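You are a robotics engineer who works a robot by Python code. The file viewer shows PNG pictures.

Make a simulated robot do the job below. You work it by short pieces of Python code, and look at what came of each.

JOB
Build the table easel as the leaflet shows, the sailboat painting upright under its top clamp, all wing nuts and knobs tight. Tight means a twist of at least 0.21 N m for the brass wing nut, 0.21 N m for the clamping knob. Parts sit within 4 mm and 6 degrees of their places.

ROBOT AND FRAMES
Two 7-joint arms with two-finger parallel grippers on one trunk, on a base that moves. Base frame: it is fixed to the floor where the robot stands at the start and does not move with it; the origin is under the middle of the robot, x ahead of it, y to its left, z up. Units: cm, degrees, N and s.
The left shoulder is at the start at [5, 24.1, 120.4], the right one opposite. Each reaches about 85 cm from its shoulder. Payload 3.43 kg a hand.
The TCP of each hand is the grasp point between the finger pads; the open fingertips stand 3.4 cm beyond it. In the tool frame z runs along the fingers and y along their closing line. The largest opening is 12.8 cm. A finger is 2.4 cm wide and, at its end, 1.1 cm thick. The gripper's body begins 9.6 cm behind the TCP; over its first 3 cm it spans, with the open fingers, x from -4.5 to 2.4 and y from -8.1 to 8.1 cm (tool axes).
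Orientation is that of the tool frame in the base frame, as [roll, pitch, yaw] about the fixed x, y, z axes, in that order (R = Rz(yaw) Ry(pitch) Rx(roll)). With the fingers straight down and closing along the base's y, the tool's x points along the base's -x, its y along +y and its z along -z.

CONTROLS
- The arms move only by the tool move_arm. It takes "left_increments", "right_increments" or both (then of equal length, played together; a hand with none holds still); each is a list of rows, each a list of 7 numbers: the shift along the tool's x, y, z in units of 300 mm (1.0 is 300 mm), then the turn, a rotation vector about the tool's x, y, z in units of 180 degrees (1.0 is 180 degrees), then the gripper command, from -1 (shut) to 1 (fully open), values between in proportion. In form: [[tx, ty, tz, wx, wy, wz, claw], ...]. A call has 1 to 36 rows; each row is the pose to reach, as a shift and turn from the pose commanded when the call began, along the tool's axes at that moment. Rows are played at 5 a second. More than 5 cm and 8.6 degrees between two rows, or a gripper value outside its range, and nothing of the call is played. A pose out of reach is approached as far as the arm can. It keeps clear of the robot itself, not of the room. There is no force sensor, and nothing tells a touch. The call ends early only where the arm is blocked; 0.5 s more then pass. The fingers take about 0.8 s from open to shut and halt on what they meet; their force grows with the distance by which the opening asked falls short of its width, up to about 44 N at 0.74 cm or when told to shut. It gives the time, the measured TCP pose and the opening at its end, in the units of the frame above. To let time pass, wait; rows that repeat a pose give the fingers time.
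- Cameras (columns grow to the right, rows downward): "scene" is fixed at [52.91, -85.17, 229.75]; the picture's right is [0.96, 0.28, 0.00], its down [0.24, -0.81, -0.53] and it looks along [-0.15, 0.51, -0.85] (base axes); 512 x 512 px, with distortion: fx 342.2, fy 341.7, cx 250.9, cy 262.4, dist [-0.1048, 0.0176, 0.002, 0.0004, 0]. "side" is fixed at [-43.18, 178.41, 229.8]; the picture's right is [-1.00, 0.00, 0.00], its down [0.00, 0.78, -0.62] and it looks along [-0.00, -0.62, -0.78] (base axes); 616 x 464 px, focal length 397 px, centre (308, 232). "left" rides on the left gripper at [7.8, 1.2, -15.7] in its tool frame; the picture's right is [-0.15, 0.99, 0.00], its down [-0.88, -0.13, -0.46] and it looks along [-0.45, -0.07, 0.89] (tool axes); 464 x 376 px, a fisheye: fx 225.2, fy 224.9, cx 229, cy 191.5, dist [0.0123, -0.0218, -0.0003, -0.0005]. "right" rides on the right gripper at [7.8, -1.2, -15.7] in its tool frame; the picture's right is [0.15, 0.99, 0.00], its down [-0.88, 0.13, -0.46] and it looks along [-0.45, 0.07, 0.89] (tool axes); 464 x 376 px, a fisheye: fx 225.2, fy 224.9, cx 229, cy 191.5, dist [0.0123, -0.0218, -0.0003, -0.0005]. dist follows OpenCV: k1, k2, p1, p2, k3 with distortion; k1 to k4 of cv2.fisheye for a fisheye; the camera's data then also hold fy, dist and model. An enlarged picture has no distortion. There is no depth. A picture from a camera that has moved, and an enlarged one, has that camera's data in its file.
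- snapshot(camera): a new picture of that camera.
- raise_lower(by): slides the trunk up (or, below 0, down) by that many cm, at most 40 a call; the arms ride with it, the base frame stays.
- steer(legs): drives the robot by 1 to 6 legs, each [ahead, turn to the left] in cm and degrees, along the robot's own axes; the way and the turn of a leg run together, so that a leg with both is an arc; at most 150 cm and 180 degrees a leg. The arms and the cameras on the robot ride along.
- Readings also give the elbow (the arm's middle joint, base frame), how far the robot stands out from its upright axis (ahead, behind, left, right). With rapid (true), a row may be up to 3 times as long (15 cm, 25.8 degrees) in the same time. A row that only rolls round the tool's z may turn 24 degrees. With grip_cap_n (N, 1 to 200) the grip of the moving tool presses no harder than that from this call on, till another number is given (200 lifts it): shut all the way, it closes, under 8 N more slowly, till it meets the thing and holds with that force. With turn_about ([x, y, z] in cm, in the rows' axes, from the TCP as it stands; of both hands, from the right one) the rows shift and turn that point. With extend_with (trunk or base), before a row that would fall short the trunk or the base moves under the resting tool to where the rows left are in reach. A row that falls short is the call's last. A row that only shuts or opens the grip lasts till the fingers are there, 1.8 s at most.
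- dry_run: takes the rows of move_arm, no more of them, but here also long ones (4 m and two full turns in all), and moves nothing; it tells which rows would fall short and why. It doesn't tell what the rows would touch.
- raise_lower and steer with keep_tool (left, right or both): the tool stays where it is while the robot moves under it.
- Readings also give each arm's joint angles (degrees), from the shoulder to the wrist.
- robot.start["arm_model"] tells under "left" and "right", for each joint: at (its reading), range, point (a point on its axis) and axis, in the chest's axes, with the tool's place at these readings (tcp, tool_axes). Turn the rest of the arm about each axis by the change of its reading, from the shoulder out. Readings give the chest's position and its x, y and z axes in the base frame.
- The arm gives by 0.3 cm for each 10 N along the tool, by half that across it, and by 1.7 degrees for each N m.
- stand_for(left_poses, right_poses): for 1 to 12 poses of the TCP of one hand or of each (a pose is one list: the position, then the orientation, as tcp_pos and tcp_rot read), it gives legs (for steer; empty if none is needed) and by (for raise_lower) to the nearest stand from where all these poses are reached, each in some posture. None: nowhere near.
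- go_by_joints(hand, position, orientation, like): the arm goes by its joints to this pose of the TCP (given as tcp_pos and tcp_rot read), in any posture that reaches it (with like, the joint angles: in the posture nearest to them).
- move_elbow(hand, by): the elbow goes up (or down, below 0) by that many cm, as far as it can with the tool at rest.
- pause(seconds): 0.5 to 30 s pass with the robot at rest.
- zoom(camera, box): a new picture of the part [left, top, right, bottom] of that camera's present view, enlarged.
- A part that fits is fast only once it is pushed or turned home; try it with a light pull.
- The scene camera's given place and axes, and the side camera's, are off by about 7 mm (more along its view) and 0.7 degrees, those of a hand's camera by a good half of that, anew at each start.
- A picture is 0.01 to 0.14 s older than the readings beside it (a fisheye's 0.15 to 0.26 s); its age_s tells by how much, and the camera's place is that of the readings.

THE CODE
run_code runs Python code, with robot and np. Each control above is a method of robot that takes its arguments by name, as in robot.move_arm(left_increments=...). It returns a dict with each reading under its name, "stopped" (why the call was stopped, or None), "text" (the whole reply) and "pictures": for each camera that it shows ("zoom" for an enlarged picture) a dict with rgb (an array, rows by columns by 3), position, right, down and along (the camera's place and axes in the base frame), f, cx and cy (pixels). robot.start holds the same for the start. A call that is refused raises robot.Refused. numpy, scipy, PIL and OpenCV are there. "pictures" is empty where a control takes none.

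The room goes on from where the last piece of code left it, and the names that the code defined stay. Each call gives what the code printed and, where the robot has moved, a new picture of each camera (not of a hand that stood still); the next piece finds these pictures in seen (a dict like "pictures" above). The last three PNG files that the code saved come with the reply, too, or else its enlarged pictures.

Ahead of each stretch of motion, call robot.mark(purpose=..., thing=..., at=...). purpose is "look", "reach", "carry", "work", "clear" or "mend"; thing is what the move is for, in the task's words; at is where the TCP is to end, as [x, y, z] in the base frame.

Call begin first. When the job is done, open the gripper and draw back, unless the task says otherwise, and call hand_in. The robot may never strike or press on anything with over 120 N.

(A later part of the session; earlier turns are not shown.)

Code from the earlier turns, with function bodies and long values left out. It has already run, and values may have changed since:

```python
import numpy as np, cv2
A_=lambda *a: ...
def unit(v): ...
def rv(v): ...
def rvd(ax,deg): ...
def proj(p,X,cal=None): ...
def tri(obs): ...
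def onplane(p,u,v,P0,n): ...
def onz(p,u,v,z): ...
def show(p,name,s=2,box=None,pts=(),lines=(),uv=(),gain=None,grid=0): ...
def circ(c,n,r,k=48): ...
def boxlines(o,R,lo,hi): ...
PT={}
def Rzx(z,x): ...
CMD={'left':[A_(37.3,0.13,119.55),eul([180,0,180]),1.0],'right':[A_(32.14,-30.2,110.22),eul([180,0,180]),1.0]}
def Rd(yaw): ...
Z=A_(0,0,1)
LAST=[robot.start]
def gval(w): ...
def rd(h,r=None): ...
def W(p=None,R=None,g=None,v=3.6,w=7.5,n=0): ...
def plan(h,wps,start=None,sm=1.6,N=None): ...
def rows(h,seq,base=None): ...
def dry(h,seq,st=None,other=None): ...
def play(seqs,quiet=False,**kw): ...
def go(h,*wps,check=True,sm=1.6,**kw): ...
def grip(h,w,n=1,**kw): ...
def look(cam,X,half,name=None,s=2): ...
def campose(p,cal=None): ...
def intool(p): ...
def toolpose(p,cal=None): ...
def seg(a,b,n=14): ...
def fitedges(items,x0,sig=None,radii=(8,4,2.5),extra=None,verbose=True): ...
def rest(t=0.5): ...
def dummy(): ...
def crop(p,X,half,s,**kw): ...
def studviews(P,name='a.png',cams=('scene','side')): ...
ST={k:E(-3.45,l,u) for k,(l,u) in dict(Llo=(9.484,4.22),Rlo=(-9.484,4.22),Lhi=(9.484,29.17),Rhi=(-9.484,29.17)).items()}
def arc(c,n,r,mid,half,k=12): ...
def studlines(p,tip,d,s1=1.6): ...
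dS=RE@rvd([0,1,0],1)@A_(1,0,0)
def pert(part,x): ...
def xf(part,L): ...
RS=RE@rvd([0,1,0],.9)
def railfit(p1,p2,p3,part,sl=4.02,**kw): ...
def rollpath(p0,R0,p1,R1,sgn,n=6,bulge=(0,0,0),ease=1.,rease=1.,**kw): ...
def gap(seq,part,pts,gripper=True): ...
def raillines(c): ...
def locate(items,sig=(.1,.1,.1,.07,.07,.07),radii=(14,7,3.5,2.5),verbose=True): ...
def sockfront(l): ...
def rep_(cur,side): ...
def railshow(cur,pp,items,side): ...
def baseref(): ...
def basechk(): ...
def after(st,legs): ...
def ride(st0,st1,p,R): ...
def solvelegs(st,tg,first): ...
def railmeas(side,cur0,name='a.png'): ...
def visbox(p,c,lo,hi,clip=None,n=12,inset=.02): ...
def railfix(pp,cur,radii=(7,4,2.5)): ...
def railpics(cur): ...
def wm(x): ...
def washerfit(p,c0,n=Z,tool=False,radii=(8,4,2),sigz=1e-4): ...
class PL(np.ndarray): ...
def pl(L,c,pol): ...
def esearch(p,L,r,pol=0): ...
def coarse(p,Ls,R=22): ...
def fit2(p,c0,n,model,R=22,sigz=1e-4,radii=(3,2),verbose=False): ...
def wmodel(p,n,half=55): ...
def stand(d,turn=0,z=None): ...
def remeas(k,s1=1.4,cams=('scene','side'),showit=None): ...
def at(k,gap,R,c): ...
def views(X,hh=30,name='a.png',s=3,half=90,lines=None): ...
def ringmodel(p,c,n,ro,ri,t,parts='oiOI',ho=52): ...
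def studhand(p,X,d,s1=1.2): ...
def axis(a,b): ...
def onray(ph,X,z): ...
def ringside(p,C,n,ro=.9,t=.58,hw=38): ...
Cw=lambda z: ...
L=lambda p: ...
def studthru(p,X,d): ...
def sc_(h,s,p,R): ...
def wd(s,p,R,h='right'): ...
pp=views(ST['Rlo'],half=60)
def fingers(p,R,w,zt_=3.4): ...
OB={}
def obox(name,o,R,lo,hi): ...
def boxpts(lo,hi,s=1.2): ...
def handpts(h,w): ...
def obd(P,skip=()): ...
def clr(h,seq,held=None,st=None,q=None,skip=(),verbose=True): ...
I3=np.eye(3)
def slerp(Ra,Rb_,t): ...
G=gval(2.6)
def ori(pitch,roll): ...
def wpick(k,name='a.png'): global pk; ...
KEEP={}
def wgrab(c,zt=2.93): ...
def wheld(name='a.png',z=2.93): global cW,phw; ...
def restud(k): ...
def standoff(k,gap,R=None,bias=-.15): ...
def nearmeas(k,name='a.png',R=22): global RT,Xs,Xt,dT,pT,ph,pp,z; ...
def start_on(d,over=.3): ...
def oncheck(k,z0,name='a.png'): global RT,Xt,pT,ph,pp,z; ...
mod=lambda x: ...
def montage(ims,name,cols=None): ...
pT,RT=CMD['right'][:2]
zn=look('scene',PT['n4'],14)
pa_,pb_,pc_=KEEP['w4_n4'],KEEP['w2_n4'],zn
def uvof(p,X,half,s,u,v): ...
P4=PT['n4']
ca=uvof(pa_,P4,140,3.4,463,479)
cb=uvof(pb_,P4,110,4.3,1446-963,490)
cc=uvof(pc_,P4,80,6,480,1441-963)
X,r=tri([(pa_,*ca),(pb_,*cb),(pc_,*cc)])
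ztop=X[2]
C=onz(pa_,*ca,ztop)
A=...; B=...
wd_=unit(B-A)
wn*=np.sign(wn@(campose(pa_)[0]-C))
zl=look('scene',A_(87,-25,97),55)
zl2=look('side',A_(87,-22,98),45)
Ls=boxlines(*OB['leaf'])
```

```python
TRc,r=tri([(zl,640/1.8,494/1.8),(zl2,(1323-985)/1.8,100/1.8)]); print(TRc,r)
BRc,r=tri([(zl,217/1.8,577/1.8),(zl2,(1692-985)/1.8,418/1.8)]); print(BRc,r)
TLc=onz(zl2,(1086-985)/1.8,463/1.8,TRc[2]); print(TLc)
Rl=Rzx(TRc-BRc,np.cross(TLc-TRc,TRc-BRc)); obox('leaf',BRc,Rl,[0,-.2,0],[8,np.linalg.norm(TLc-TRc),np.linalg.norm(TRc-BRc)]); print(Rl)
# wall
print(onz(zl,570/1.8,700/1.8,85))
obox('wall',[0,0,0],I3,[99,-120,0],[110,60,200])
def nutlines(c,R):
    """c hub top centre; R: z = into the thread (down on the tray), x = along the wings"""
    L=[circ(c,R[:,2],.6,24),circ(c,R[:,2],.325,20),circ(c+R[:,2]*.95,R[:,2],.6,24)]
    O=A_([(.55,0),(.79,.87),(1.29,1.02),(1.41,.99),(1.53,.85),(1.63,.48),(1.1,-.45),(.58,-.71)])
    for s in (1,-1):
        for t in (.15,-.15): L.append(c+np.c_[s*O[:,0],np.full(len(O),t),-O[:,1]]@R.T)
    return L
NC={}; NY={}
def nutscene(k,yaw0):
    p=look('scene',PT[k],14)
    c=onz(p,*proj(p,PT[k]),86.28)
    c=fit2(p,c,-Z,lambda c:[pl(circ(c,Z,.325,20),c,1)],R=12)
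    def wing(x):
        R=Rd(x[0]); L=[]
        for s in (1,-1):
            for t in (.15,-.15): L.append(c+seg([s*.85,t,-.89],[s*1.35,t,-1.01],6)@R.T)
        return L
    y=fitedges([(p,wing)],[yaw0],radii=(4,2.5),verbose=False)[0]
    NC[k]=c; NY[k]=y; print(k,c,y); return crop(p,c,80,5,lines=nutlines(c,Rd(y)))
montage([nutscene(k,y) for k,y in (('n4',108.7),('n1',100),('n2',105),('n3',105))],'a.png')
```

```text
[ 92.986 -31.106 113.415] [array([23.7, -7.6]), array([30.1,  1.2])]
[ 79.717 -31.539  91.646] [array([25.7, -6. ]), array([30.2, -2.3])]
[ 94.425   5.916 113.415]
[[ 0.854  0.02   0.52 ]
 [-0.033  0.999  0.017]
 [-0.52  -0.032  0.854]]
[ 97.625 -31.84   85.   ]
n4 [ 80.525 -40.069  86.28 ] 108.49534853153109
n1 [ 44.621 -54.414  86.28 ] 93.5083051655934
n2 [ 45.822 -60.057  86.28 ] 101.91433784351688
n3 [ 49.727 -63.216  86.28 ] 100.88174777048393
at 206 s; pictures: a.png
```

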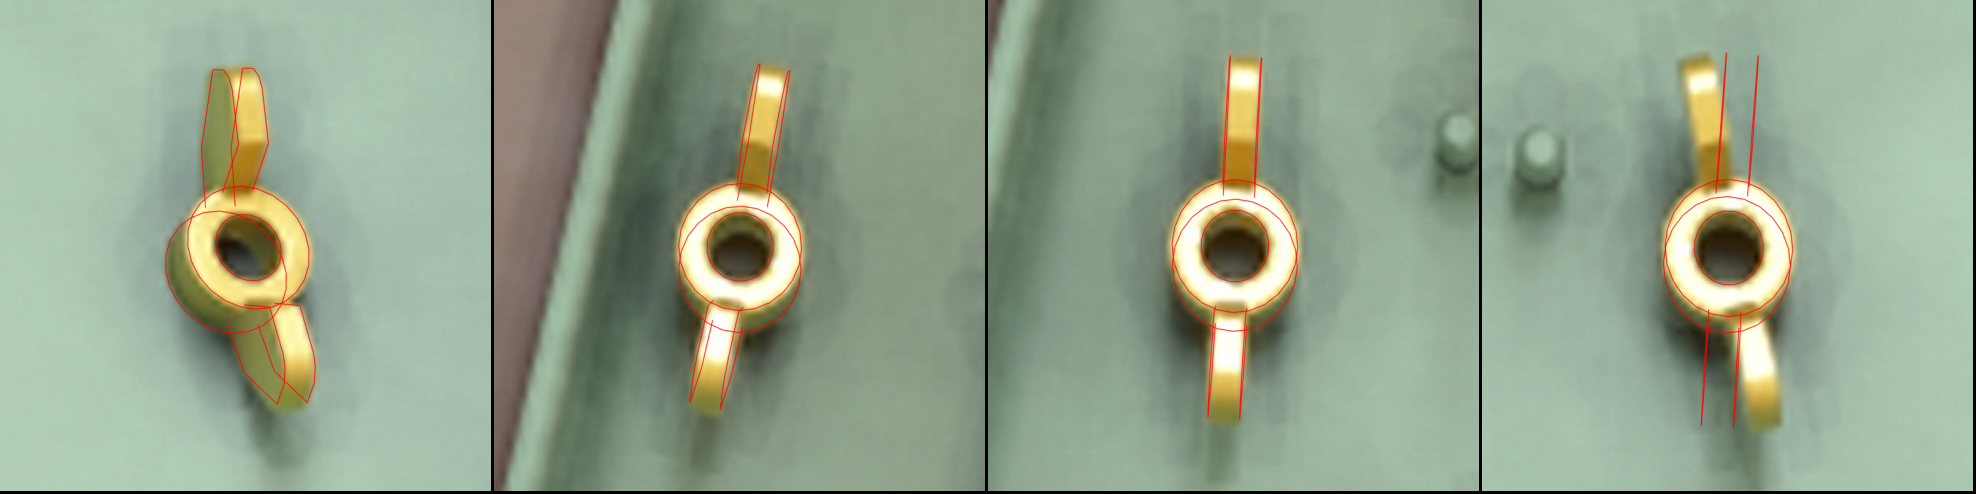

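```python
s_=1.596
TRc,r=tri([(zl,640/s_,494/s_),(zl2,(1323-985)/s_,100/s_)]); print(TRc,r)
BRc,r=tri([(zl,217/s_,577/s_),(zl2,(1692-985)/s_,418/s_)]); print(BRc,r)
TLc=onz(zl2,(1086-985)/s_,463/s_,TRc[2]); print(TLc)
Rl=Rzx(TRc-BRc,np.cross(TLc-TRc,TRc-BRc)); obox('leaf',BRc,Rl,[0,-.2,0],[8,np.linalg.norm(TLc-TRc),np.linalg.norm(TRc-BRc)])
print(onz(zl,570/s_,700/s_,85))
a=nutscene('n3',114)
obox('wall',[0,0,0],I3,[100,-120,0],[110,60,200])
p0,R0,_=CMD['right']; pa=p0-dS*5; pw=NC['n4']+[0,0,3.37+.2+3]; R2=Rd(NY['n4']); GN=gval(1.8)
wps=[W(pa,v=2),W([51.5,-19,118],ori(.62,0),w=8),W([54.5,-33.5,110],ori(.2,-10),w=8),W([66,-41.5,101],ori(.03,-50),g=GN,w=8),W(pw+[-2,-.5,2],R2,w=8),W(pw,v=2),W(pw-[0,0,3],v=1.5)]
seq=plan('right',wps,start=(p0,R0,G)); print(dry('right',seq)); tr,o=clr('right',seq); dummy()
```

```text
[ 95.495 -33.38  111.461] [array([-0.1,  0. ]), array([-0.2, -0. ])]
[ 80.534 -34.058  85.616] [array([ 0.2, -0.1]), array([ 0.3, -0. ])]
[ 93.682   8.472 111.461]
[101.599 -35.552  85.   ]
n3 [ 49.727 -63.216  86.28 ] 116.83454573839869
every row is in reach
0 [ 58.8  -5.8 122.4] [ 132    7 -122  104   58  -95  120] m 19 e0.0 fing 1.0 stLhi;
1 [ 57.2  -5.9 122.7] [ 133    6 -120  105   60  -97  121] m 17 e0.0 fing 1.5 stLhi;
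2 [ 55.4  -6.3 123. ] [ 134    6 -118  107   62  -99  122] m 15 e0.0 fing 3.0 stLhi;
3 [ 54.1  -8.1 122.5] [ 135    9 -116  111   66 -100  122] m 15 e0.0 fing 4.1 stLhi;
4 [ 53.4 -11.2 121.2] [ 136   15 -113  116   71  -99  121] m 15 e0.0 fing 3.1 stChi;
5 [ 52.6 -14.3 119.9] [ 136   22 -111  121   76  -98  120] m 16 e0.0 fing 4.4 stChi;
6 [ 51.9 -17.5 118.6] [ 137   29 -109  125   81  -97  117] m 18 e0.0 
7 [ 51.9 -20.5 117.1] [ 137   37 -108  128   85  -95  112] m 15 e0.0 
8 [ 52.4 -23.6 115.5] [ 137   45 -109  130   88  -93  104] m 13 e0.0 
9 [ 53.1 -26.6 113.8] [ 136   54 -110  131   91  -92   95] m 13 e0.0 
10 [ 53.7 -29.6 112.2] [ 135   61 -111  130   94  -93   86] m 14 e0.0 
11 [ 54.5 -32.4 110.5] [ 134   68 -113  128   96  -94   76] m 16 e0.0 
12 [ 56.  -34.5 108.9] [ 133   72 -114  124   96  -94   63] m 19 e0.0 
13 [ 58.1 -36.  107.2] [ 131   75 -116  120   95  -92   50] m 22 e0.0 
14 [ 60.2 -37.5 105.5] [ 129   76 -117  115   94  -91   36] m 24 e0.0 
15 [ 62.3 -39.  103.9] [ 126   77 -119  109   95  -90   23] m 25 e0.0 
16 [ 64.5 -40.4 102.2] [ 124   76 -120  103   95  -88   10] m 26 e0.0 
17 [ 66.5 -41.3 100.8] [ 121   74 -121   97   96  -87   -3] m 25 e0.0 
18 [ 68.3 -41.3  99.9] [ 119   71 -122   91   98  -85  -14] m 25 e0.0 
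19 [ 70.1 -41.2  99. ] [ 116   69 -122   86   99  -83  -24] m 25 e0.0 
20 [ 71.9 -41.1  98.1] [ 114   66 -122   80  101  -81  -35] m 25 e0.0 
21 [ 73.8 -40.9  97.2] [ 111   63 -121   73  102  -80  -47] m 25 e0.0 fing 6.0 k2;
22 [ 75.6 -40.8  96.3] [ 107   59 -121   66  104  -79  -58] m 26 e0.0 fing 5.4 k2;
23 [ 77.4 -40.6  95.4] [ 104   55 -120   58  107  -79  -70] m 27 e0.0 fing 5.5 k2;
24 [ 79.  -40.4  94.3] [ 100   51 -119   50  109  -78  -78] m 28 e0.0 fing 5.1 leaf; body 4.8 leaf;
25 [ 80.1 -40.2  93. ] [  97   48 -118   43  110  -78  -83] m 29 e0.0 fing 4.1 leaf; body 3.2 leaf;
26 [ 80.5 -40.1  91.6] [  94   46 -118   39  111  -77  -84] m 29 e0.0 fing 2.9 table; body 2.1 leaf;
27 [ 80.5 -40.1  90.3] [  92   46 -117   39  112  -76  -85] m 29 e0.0 fing 1.6 table; body 1.5 leaf;
28 [ 80.5 -40.1  89.9] [  92   46 -117   38  112  -75  -85] m 29 e0.0 fing 1.2 table; body 1.3 leaf;
at 206 s; pictures: scene, side, a.png
```

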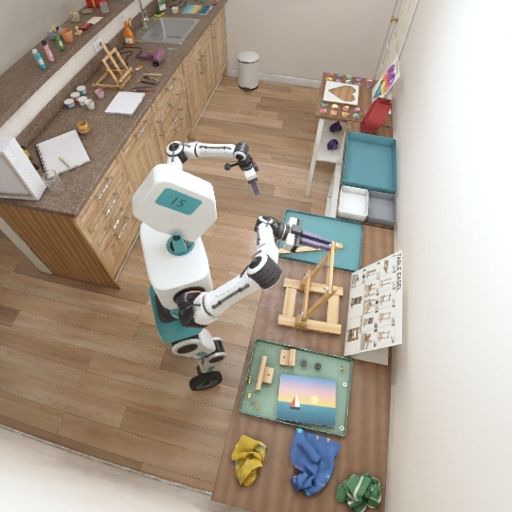

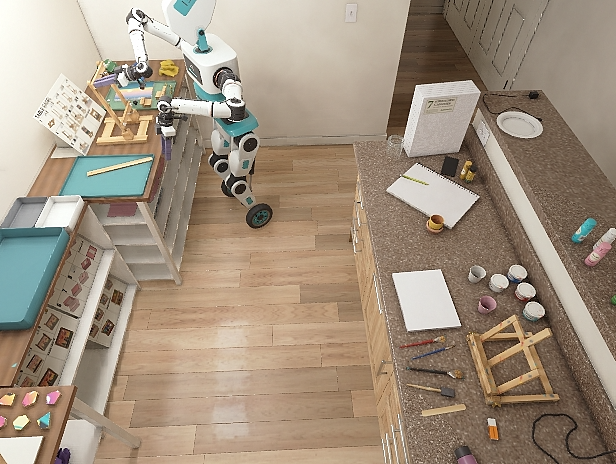

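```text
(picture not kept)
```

```python
robot.mark(purpose='clear',thing='washer',at=[float(v) for v in pa])
grip('right',2.6)
R2=Rd(107.5)
wps=[W(pa,v=2),W([51.3,-19,118],ori(.62,0),w=8),W([54.5,-33.5,110],ori(.2,-10),w=8),W([66,-41.5,101],ori(.03,-50),g=GN,w=8),W(pw+[-2,-.5,2],R2,w=8),W(pw,v=2)]
robot.mark(purpose='reach',thing='brass wing nut',at=[float(pw[0]),float(pw[1]),89.85])
go('right',*wps); rest()
def nutedges(p,c,R):
    """edges of the nut that the hand camera sees when the wings lie along the tool's x"""
    n=R[:,2]; a=R[:,0]; b=R[:,1]
    L=[pl(circ(c,n,.325,20),c,1),pl(arc(c,n,.6,b,50,10),c,-1),pl(arc(c,n,.6,-b,50,10),c,-1)]
    for s in (1,-1):
        for t in (.15,-.15): L.append(c+seg([s*.85,t,-.89],[s*1.35,t,-1.01],6)@R.T)
    return L
def npick(k,name='a.png'):
    global pk
    pT,RT=CMD['right'][:2]; pk=look('right',NC[k],30); q=intool(pk); Rn=RT.T@Rd(NY[k])
    c0=RT.T@(NC[k]-(pT+rd('right')[0])/2)
    c=fit2(q,c0,Rn[:,2],lambda c:nutedges(q,c,Rn),R=30); tp=toolpose(pk)
    print('expected',c0,'seen',c,'world',tp[0]+tp[1]@c,NC[k])
    ps=look('scene',NC[k],14); p2=look('side',NC[k]+[0,0,1.5],12); F=fingers((pT+rd('right')[0])/2,RT,LAST[0]['right_gripper_width'],3.37)
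    montage([crop(q,c,200,1.5,lines=nutlines(c,Rn)),crop(ps,NC[k]+[0,0,1.5],120,2.5,lines=nutlines(NC[k],Rd(NY[k]))+F),crop(p2,NC[k]+[0,0,1.5],100,3,lines=nutlines(NC[k],Rd(NY[k]))+F)],name)
    return c
c=npick('n4'); studviews([ST[k] for k in ST],'b.png')
```

```text
right t 206.5 pos [ 59.43  -5.49 122.11] err(tool) [0.082 0.225 0.076] [ 0.22  0.2  -0.23] w 2.62 q [ 132    7 -122  103   58  -94  119] chest z 120.56
right t 212.5 pos [ 80.59 -39.9   93.04] err(tool) [-0.141 -0.112 -0.19 ] [-0.   0.1  0.2] w 1.8 q [  95   47 -115   40  109  -79  -83] chest z 120.53
expected [0.066 0.055 6.67 ] seen [0.243 0.175 6.67 ] world [ 80.474 -40.058  86.312] [ 80.525 -40.069  86.28 ]
at 213 s; pictures: scene, right, side, a.png, b.png
```

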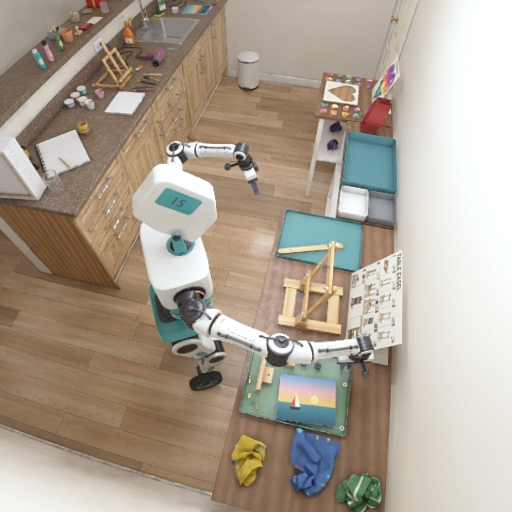

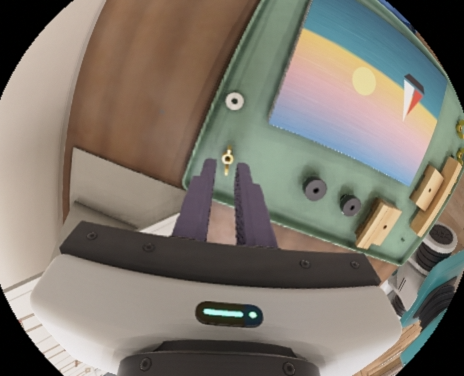

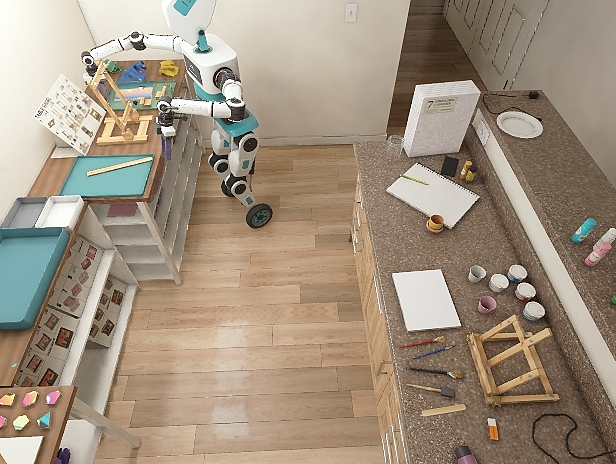

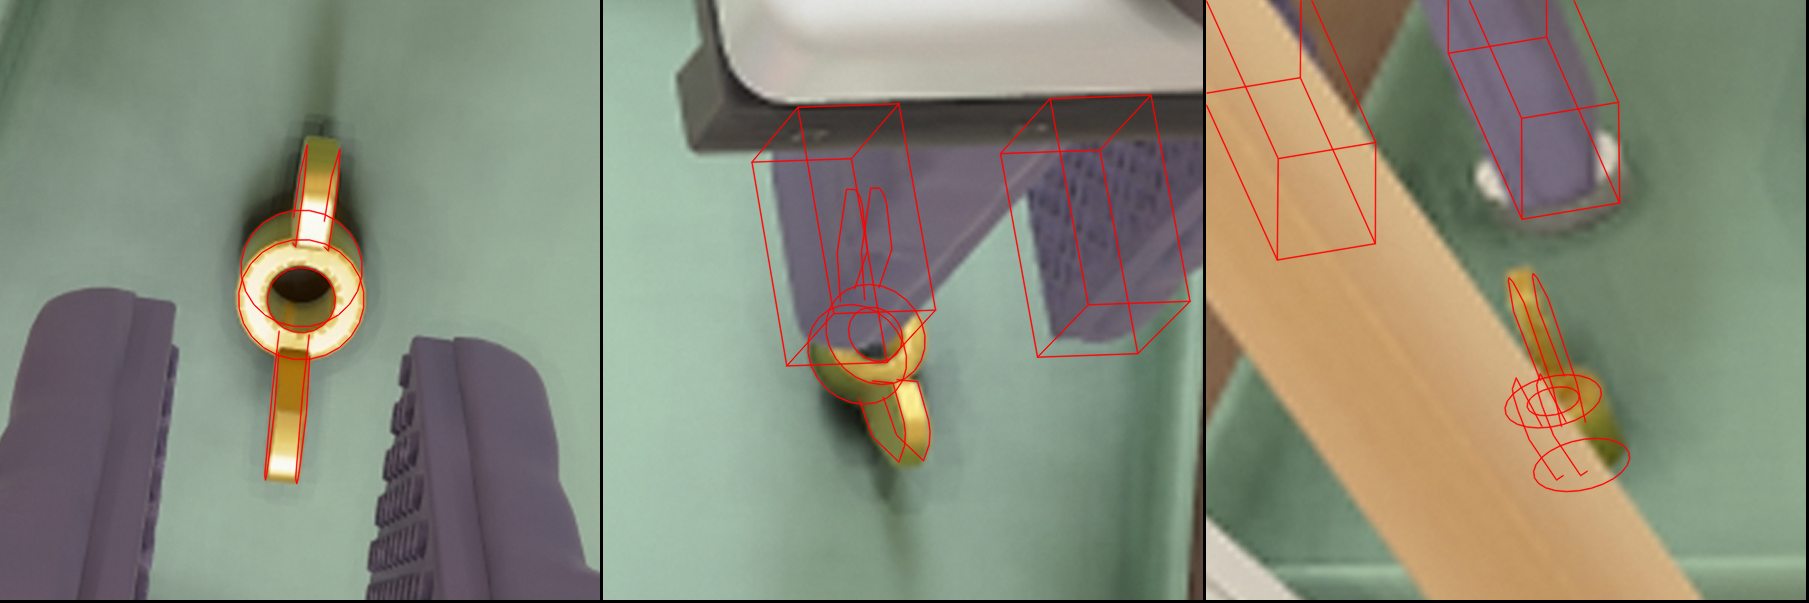

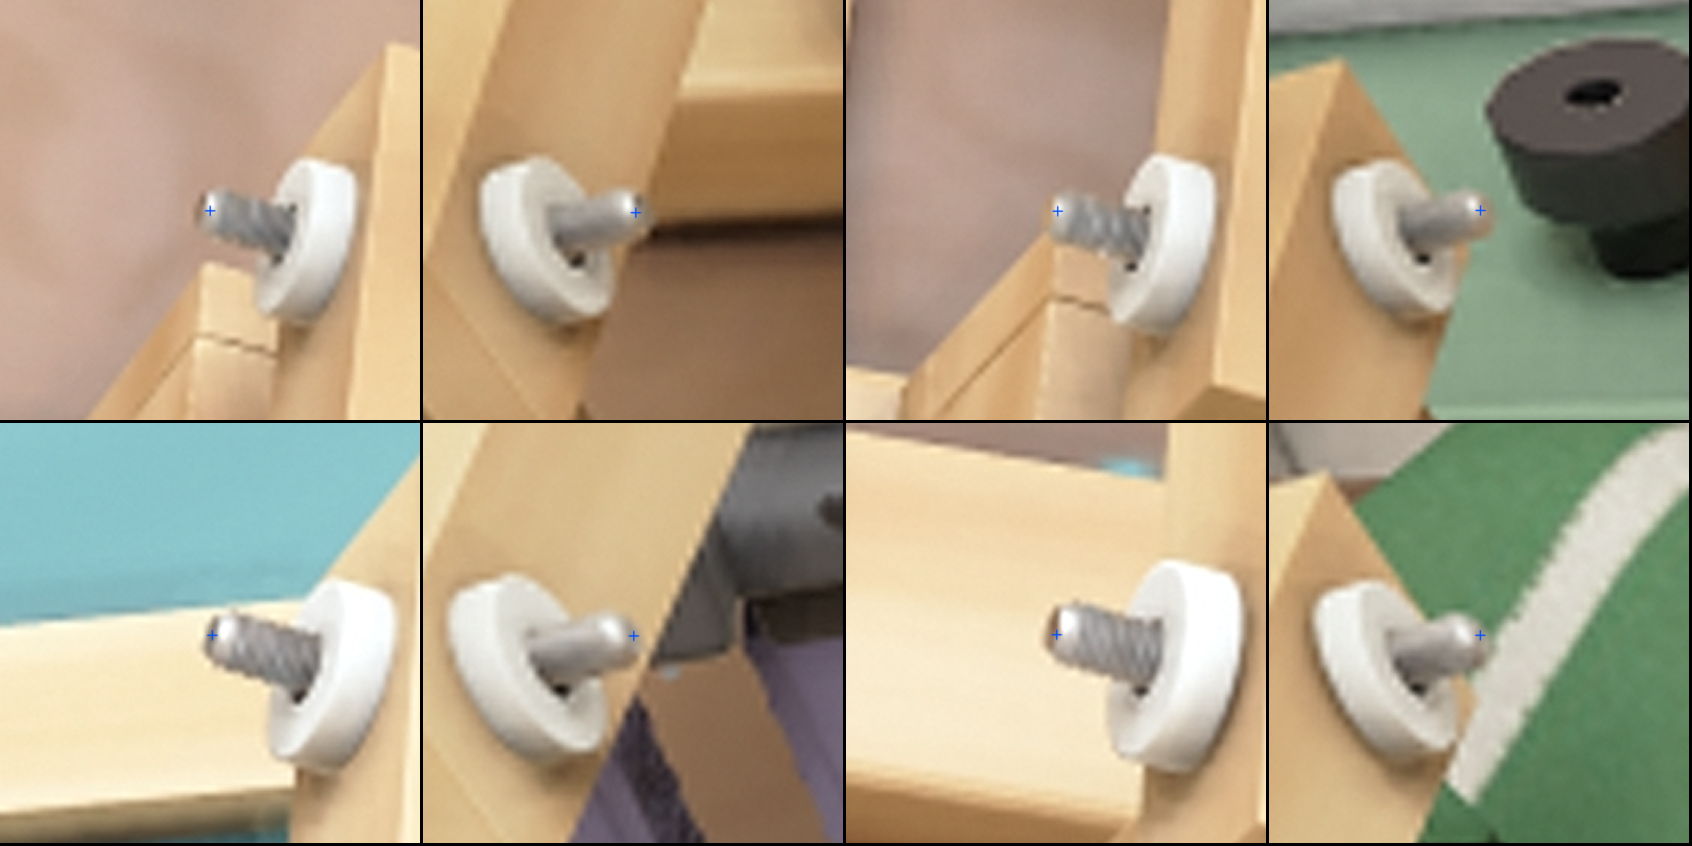

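```python
pT,RT=CMD['right'][:2]
go('right',W(pT+RT@A_(.2,.17,1.3),v=1.5),W(pT+RT@A_(.2,.17,3.22),v=1),sm=1); rest()
c=npick('n4')
q=intool(pk); Rn=RT.T@Rd(NY['n4'])
x=fitedges([(q,lambda x:nutedges(q,onray(q,c,x[2])+[x[0],x[1],0],Rn@rvd(Z,x[3])))],[0,0,c[2],0],radii=(3,2)); print(onray(q,c,x[2])+[x[0],x[1],0])
```

```text
right t 214.2 pos [ 80.48 -40.09  89.68] err(tool) [-0.193 -0.12  -0.05 ] [-0.   0.1  0.2] w 1.8 q [  90   46 -114   38  109  -76  -84] chest z 120.53
expected [-0.113 -0.113  3.375] seen [-0.015 -0.     3.375] world [ 80.386 -40.128  86.249] [ 80.525 -40.069  86.28 ]
fit [ 0.002 -0.012  2.86  -0.153] sd [0.003 0.002 0.061 0.23 ] n 59 / 65 mad 0.19
[ 0.196 -0.035  2.86 ]
at 215 s; pictures: scene, right, side, a.png
```

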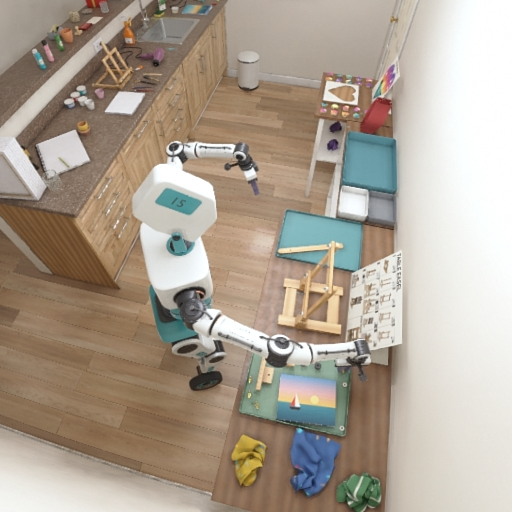

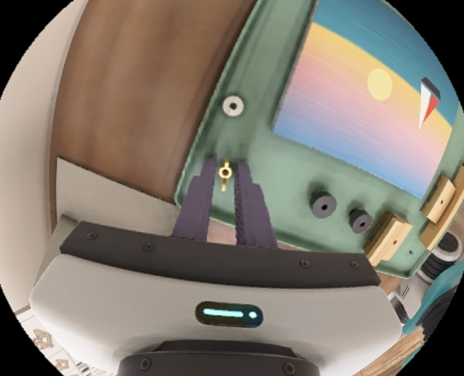

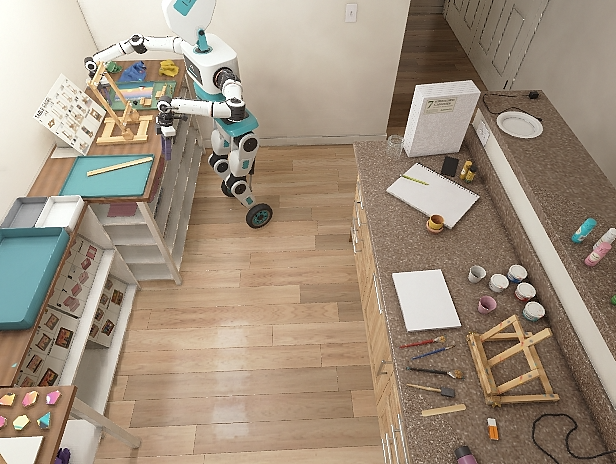

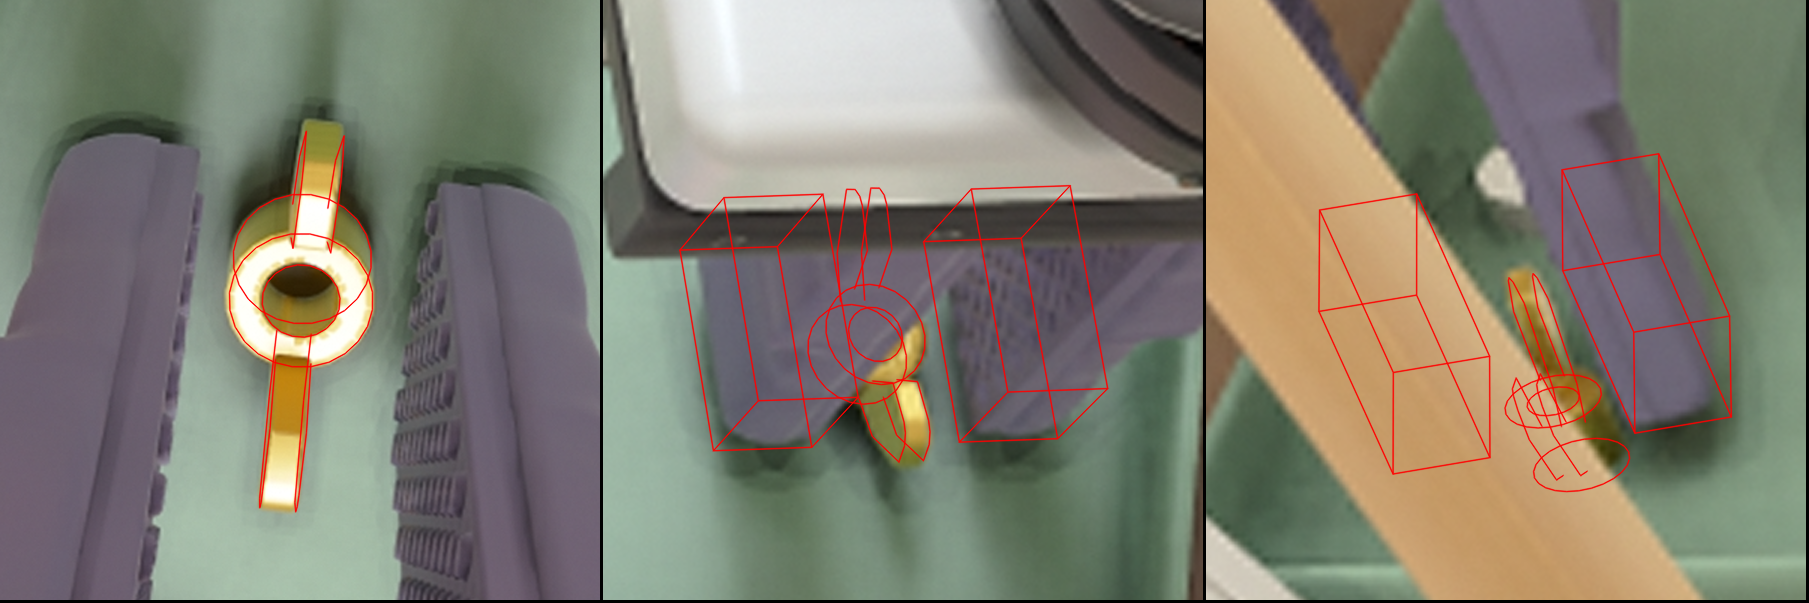

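```python
pT,RT=CMD['right'][:2]; pq=pT+RT@A_(-.02,0,-.2)
play({'right':[(pq,RT,GN),(pq,RT,-1.)]},grip_cap_n=20); rest()
pk=look('right',NC['n4'],30); q=intool(pk)
cN=A_(-.02,0,3.6)
ps=look('scene',NC['n4'],14); p2=look('side',NC['n4']+[0,0,1.5],12); F=fingers(rd('right')[0],RT,.3,3.37)
montage([crop(q,cN,200,1.5,lines=nutlines(cN,I3)),crop(ps,NC['n4']+[0,0,1],120,2.5,lines=nutlines(NC['n4'],Rd(NY['n4']))+F),crop(p2,NC['n4']+[0,0,1],100,3,lines=nutlines(NC['n4'],Rd(NY['n4']))+F)],'a.png')
print(LAST[0]['right_gripper_width'])
```

```text
right t 216.0 pos [ 80.45 -40.18  89.91] err(tool) [-0.096 -0.065 -0.08 ] [-0.   0.1  0.3] w 0.23 q [  91   46 -114   38  109  -76  -83] chest z 120.53
0.23
at 217 s; pictures: scene, right, side, a.png
```

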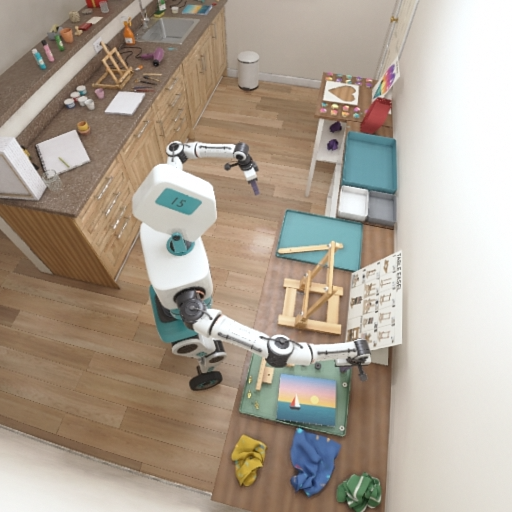

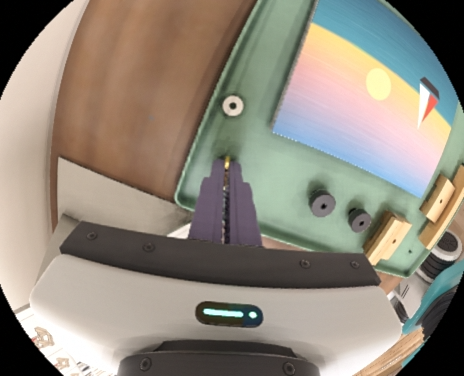

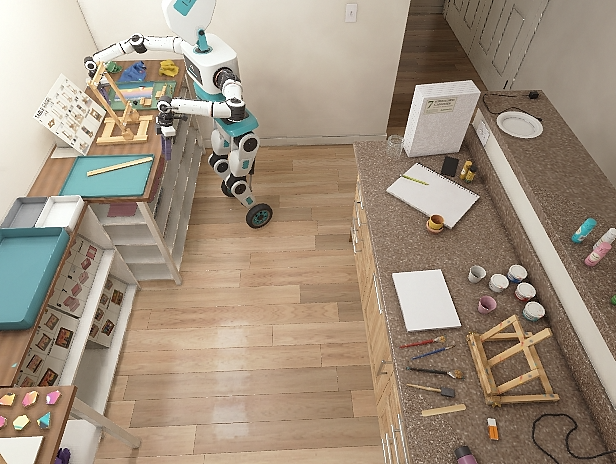

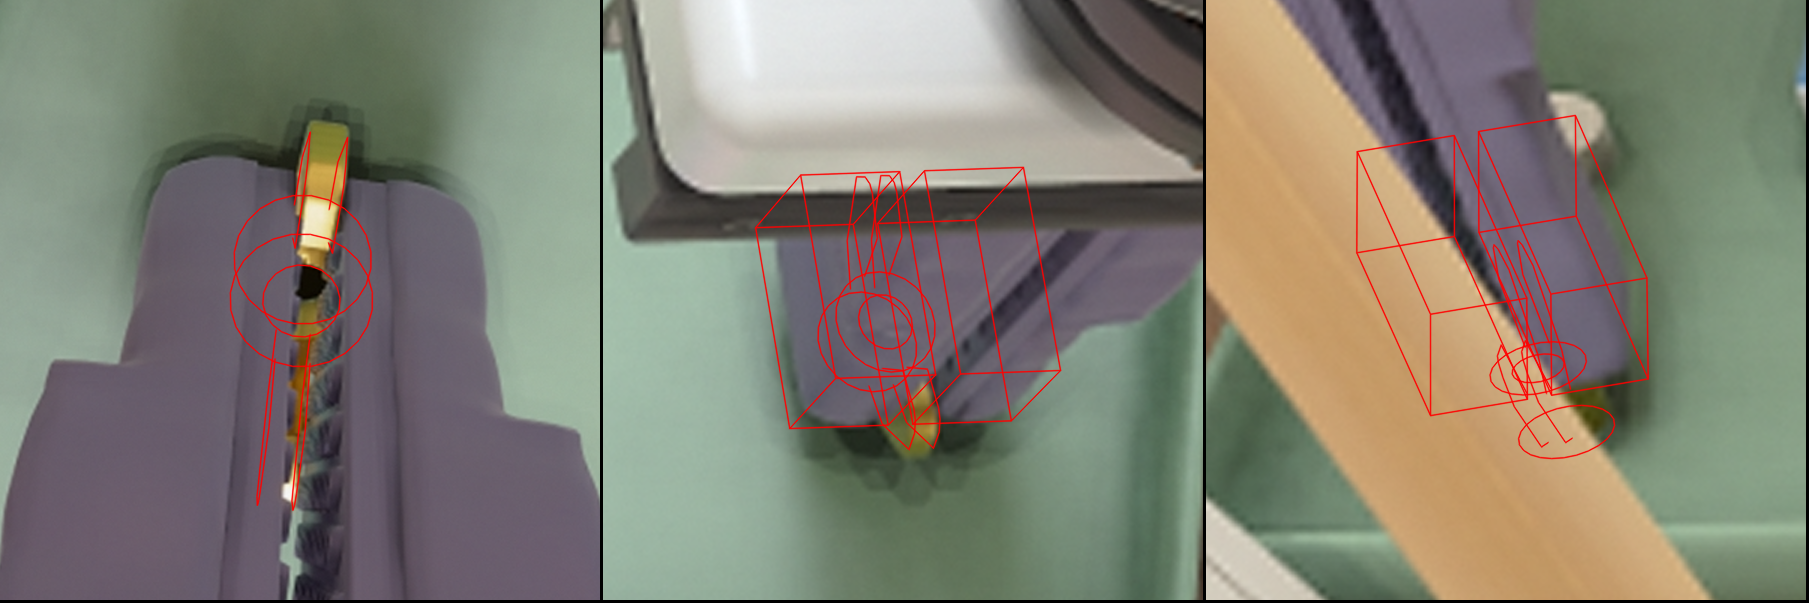

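```python
def studw(k):
    """stud with a washer on it"""
    X,pics=remeas(k,s1=.75); print(k,'moved',RS.T@(X-ST[k])); ST[k]=X; return pics
studw('Lhi'); B0=baseref() if False else None
cN=A_(-.0,0,3.58); HN=.95
def nstand(k,gap,R): return ST[k]-R@(cN+[0,0,HN+gap])
p0,R0,_=CMD['right']; R1=ori(1,-270); p1=nstand('Lhi',.5,R1)
NUTP=np.vstack(nutlines(cN,I3))
wps=[W(p0+[0,0,3.5],v=2.5),W([76,-41,96.5],ori(0,-103)),W([64,-41,103],ori(.05,-110)),W([53.5,-33,111],ori(.25,-135),w=8.3),W([50.5,-20,118],ori(.65,-190),w=8.3),W(p1-dS*4.5,ori(1,-260),w=8.3),W(p1,R1,v=1.2)]
seq=plan('right',wps); print(dry('right',seq)); tr,o=clr('right',seq,held=NUTP); dummy()
```

```text
Lhi moved [-0.003  0.002  0.013]
every row is in reach
0 [ 80.4 -40.3  90.7] [  92   47 -114   40  109  -77  -83] m 32 e0.0 fing 2.0 table; body 1.9 leaf; held 0.9 table;
1 [ 80.  -40.4  92.7] [  95   49 -115   44  108  -79  -81] m 32 e0.0 fing 4.0 table; body 3.2 leaf; held 2.9 table;
2 [ 78.1 -40.7  95. ] [ 101   54 -116   54  105  -80  -76] m 31 e0.0 fing 5.7 k2; body 5.9 leaf; held 5.1 table;
3 [ 75.2 -40.9  96.9] [ 106   60 -117   68  102  -81  -70] m 30 e0.0 fing 5.8 k2; held 5.5 k2;
4 [ 72.  -41.   98.6] [ 112   66 -117   79   99  -83  -65] m 29 e0.0 
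5 [ 68.9 -41.  100.4] [ 116   71 -117   90   97  -86  -61] m 28 e0.0 
6 [ 65.8 -40.9 102.1] [ 120   75 -116   99   95  -89  -57] m 25 e0.0 
7 [ 62.9 -40.  103.8] [ 123   77 -115  107   94  -92  -55] m 22 e0.0 
8 [ 60.5 -38.3 105.7] [ 125   77 -113  115   93  -94  -53] m 21 e0.0 body 4.3 railhi;
9 [ 58.  -36.4 107.6] [ 128   75 -112  121   93  -95  -51] m 19 e0.0 body 5.4 railhi;
10 [ 55.6 -34.6 109.4] [ 130   72 -110  127   94  -96  -49] m 17 e0.0 
11 [ 53.8 -32.8 111. ] [ 131   68 -108  130   95  -97  -48] m 14 e0.0 
12 [ 53.  -31.  112.1] [ 132   63 -107  131   94  -98  -49] m 13 e0.0 
13 [ 52.7 -29.3 113. ] [ 132   57 -106  131   93  -98  -51] m 12 e0.0 
14 [ 52.3 -27.6 113.9] [ 133   52 -106  131   91  -99  -54] m 12 e0.0 
15 [ 51.9 -25.9 114.8] [ 133   47 -106  131   90 -100  -57] m 12 e0.0 
16 [ 51.5 -24.2 115.8] [ 134   42 -105  131   88 -100  -60] m 12 e0.0 
17 [ 51.1 -22.4 116.7] [ 134   38 -105  131   86 -101  -64] m 12 e0.0 
18 [ 50.7 -20.7 117.6] [ 135   34 -105  131   84 -101  -69] m 13 e0.0 
19 [ 50.6 -19.1 118.4] [ 135   30 -105  129   82 -102  -75] m 13 e0.0 
20 [ 50.8 -17.6 119. ] [ 135   25 -107  126   81 -103  -81] m 12 e0.0 
21 [ 51.  -16.1 119.6] [ 135   21 -108  123   80 -104  -88] m 11 e0.0 fing 5.5 stChi; held 5.9 stChi;
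22 [ 51.2 -14.5 120.2] [ 136   17 -109  120   78 -104  -95] m 10 e0.0 fing 4.7 stChi; held 5.4 stChi;
23 [ 51.4 -13.  120.8] [ 136   14 -111  117   77 -104 -102] m 10 e0.0 fing 4.5 stChi; held 5.0 stChi;
24 [ 51.6 -11.5 121.5] [ 136   10 -112  115   75 -104 -109] m 10 e0.0 fing 4.9 stChi; held 5.2 stChi;
25 [ 51.7 -10.  122.1] [ 137    7 -114  113   73 -103 -117] m 11 e0.0 fing 5.3 stChi; held 5.9 stChi;
26 [ 51.9  -8.4 122.7] [ 137    5 -115  111   71 -102 -124] m 12 e0.0 held 5.5 stLhi;
27 [ 52.2  -7.  123.3] [ 138    3 -117  109   69 -101 -131] m 14 e0.0 held 5.0 stLhi;
28 [ 52.9  -6.3 123.4] [ 138    2 -119  108   67  -99 -137] m 15 e0.0 fing 5.5 stLhi; held 4.3 stLhi;
29 [ 54.   -6.1 123.2] [ 138    2 -120  107   66  -98 -140] m 17 e0.0 fing 4.3 stLhi; held 3.2 stLhi;
30 [ 55.2  -6.  122.9] [ 137    3 -122  106   65  -96 -143] m 18 e0.0 fing 3.1 stLhi; held 2.0 stLhi;
31 [ 56.2  -5.9 122.7] [ 137    3 -123  106   64  -95 -145] m 20 e0.0 fing 2.1 stLhi; held 1.0 stLhi;
32 [ 56.6  -5.9 122.6] [ 137    3 -123  105   64  -94 -146] m 20 e0.0 fing 1.7 stLhi; held 0.6 stLhi;
at 217 s; pictures: scene, side, a.png
```

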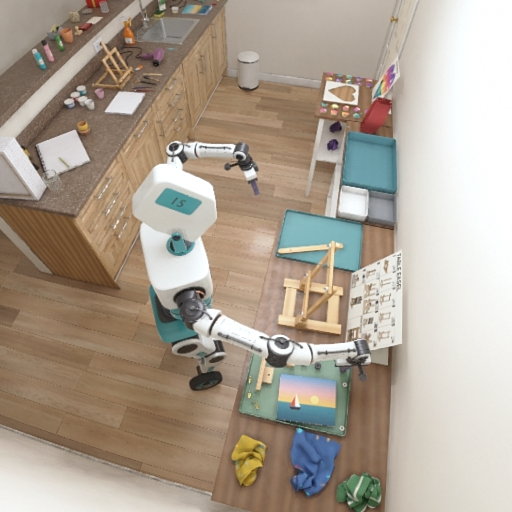

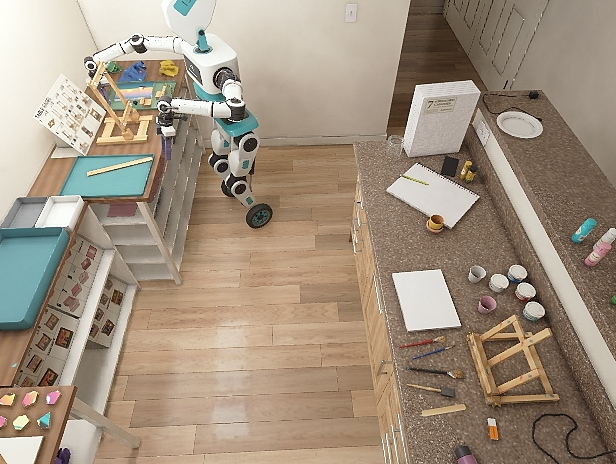

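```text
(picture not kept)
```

```python
s2=seq[2::3]+[seq[-1]]+[(p1+dS*.6,R1@rvd(Z,a),-1.) for a in range(20,320,20)]
print(robot.dry_run(right_increments=rows('right',s2))['text'])
robot.mark(purpose='carry',thing='brass wing nut',at=[float(v) for v in p1])
play({'right':seq}); rest()
def nutviews(k,C=None,name='a.png',R=None,hand=True):
    global pp
    pT,RT=CMD['right'][:2]; C=(pT+rd('right')[0])/2+RT@cN if C is None else C; R=RT if R is None else R
    pp=[look('right',ST[k],30),look('scene',ST[k],14),look('side',ST[k],12)]
    return nutshow(k,C,R,name)
def nutshow(k,C,R,name='a.png'):
    Ls=nutlines(C,R); ph=intool(pp[0]); pT,RT=CMD['right'][:2]; X=cN+RT.T@(ST[k]-C)
    ims=[crop(p,ST[k]-dS*.7,60,5,lines=l(p)) for l in (lambda p:(),lambda p:Ls+studlines(p,ST[k],dS,.8)) for p in pp[1:]]
    hd=[crop(ph,X,150,2),crop(ph,X,150,2,lines=nutlines(cN,I3)+[circ(X,RT.T@dS,.3),circ(X+RT.T@dS*.97,RT.T@dS,.9)])]
    montage(ims[:2]+hd[:1]+ims[2:]+hd[1:],name,3)
nutviews('Lhi')
```

```text
every row is in reach
right t 223.5 pos [ 56.68  -5.56 122.55] err(tool) [ 0.304 -0.009  0.145] [ 0.  0. -0.] w 0.25 q [ 138    2 -125  105   65  -92 -146] chest z 120.39
at 224 s; pictures: scene, right, side, a.png
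```

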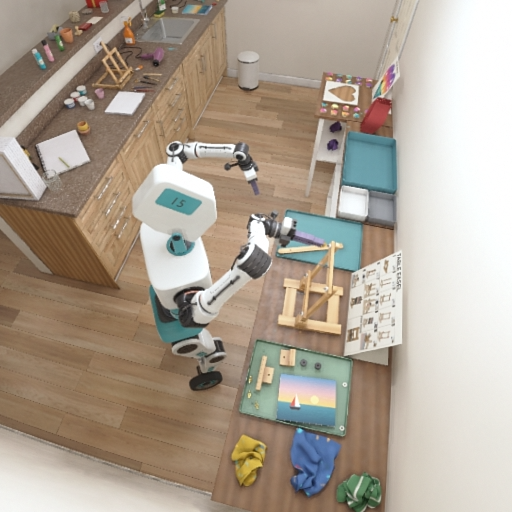

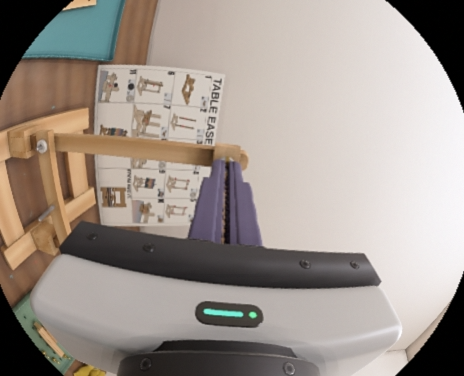

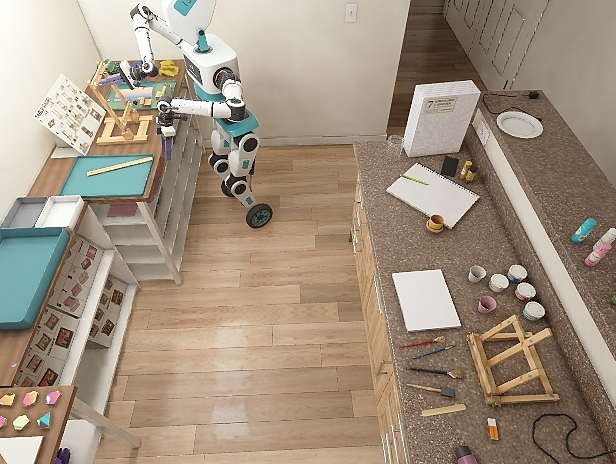

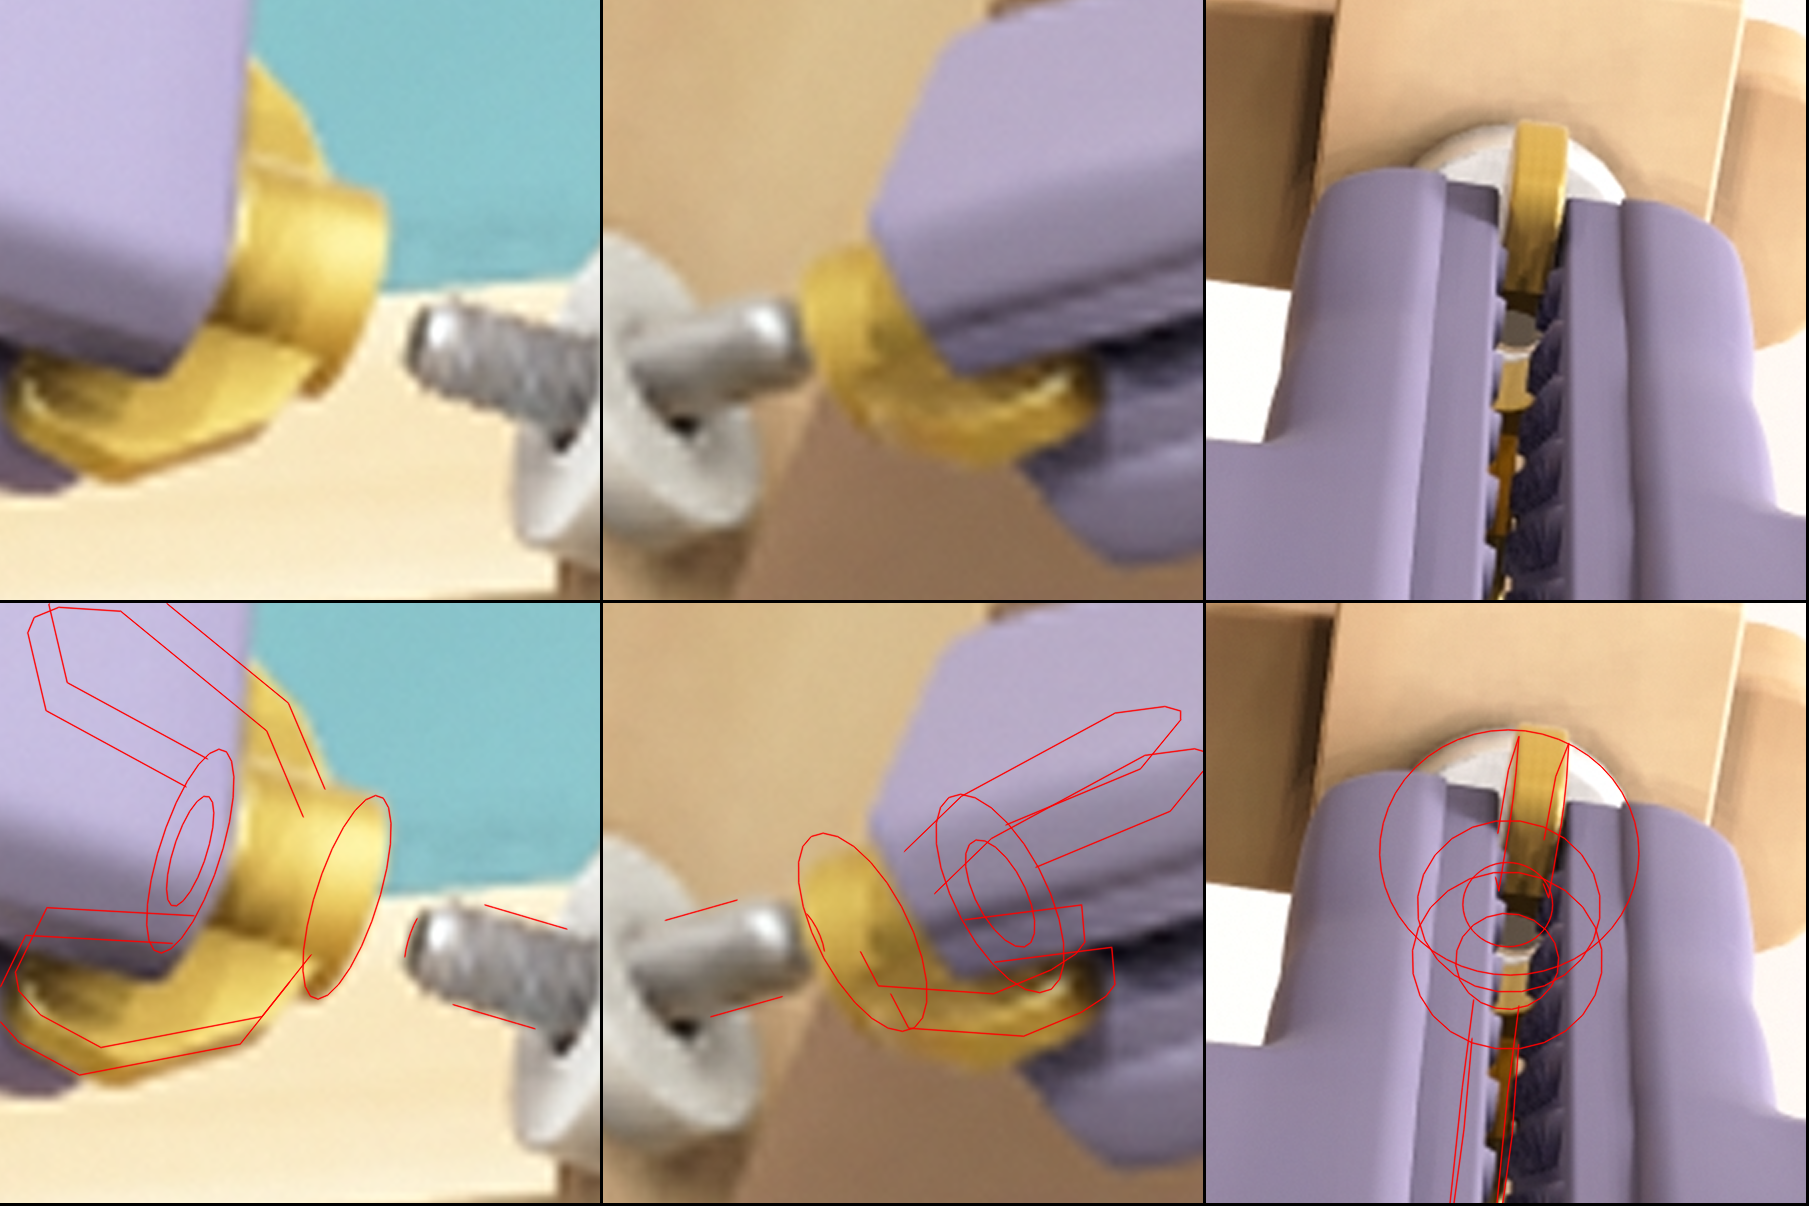

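```python
WO=A_([(.55,0),(.79,.87),(1.29,1.02),(1.41,.99),(1.53,.85),(1.63,.48),(1.1,-.45),(.58,-.71)])
def hubedges(p,C,R,h0=.5,wing=True):
    n=R[:,2]; o=campose(p)[0]; v=unit(o-C); s=unit(v-n*(v@n))
    L=[arc(C+n*(HN-.02),n,.595,s,62,14)]
    t=np.cross(n,s)
    for sg in (1,-1):
        if abs(t@R[:,0])<.75: L.append(seg(C+sg*t*.6+n*h0,C+sg*t*.6+n*(HN-.08),6))
        else: L.append(seg(C+sg*t*.6+n*.76,C+sg*t*.6+n*(HN-.06),3))
    if wing:
        for sx in (1,-1):
            for (r0,h0_),(r1,h1) in (((1.55,.34),(1.16,-.35)),):
                a=R@A_(sx*r0,0,-h0_); b=R@A_(sx*r1,0,-h1); nrm=R@A_(sx*.87,0,.5)
                if sx*(R[:,0]@s)<-.3 or sx*(R[:,0]@s)>.8: continue
                e=unit(b-a); m=np.cross(e,v); m*=np.sign(m@nrm); ty=R[:,1]*.15*np.sign(m@R[:,1])
                L.append(seg(C+a+ty,C+b+ty,8))
    return L
def nutfit(k,C0=None,R=None,name='a.png',tilt=False):
    pT,RT=CMD['right'][:2]; R=RT if R is None else R
    C0=(pT+rd('right')[0])/2+RT@cN if C0 is None else C0
    P=lambda x:(C0+RS@x[:3],R@rv([x[3],x[4],0]))
    x=fitedges([(p,lambda x,p=p:hubedges(p,*P(x))) for p in pp[1:]],np.zeros(5),sig=[.3,.3,.3]+[.03 if tilt else 1e-4]*2,radii=(7,4,2.5))
    C,Rn=P(x); d=RT.T@(ST[k]-C-Rn[:,2]*HN); print('stud - bore mouth (tool)',d,'(n,l,u)',RS.T@RT@d)
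    montage([crop(p,ST[k]-dS*.7,60,6,lines=l(p)) for l in (lambda p:hubedges(p,C,Rn),lambda p:nutlines(C,Rn)) for p in pp[1:]],name,2)
    return C,Rn,d
C,Rn,d=nutfit('Lhi',tilt=True)
```

```text
fit [ 0.105  0.004 -0.112 -0.184 -0.051] sd [0.013 0.012 0.019 0.025 0.016] n 46 / 54 mad 0.55
stud - bore mouth (tool) [-0.11  -0.053  0.359] (n,l,u) [ 0.359 -0.11  -0.053]
at 224 s; pictures: a.png
```

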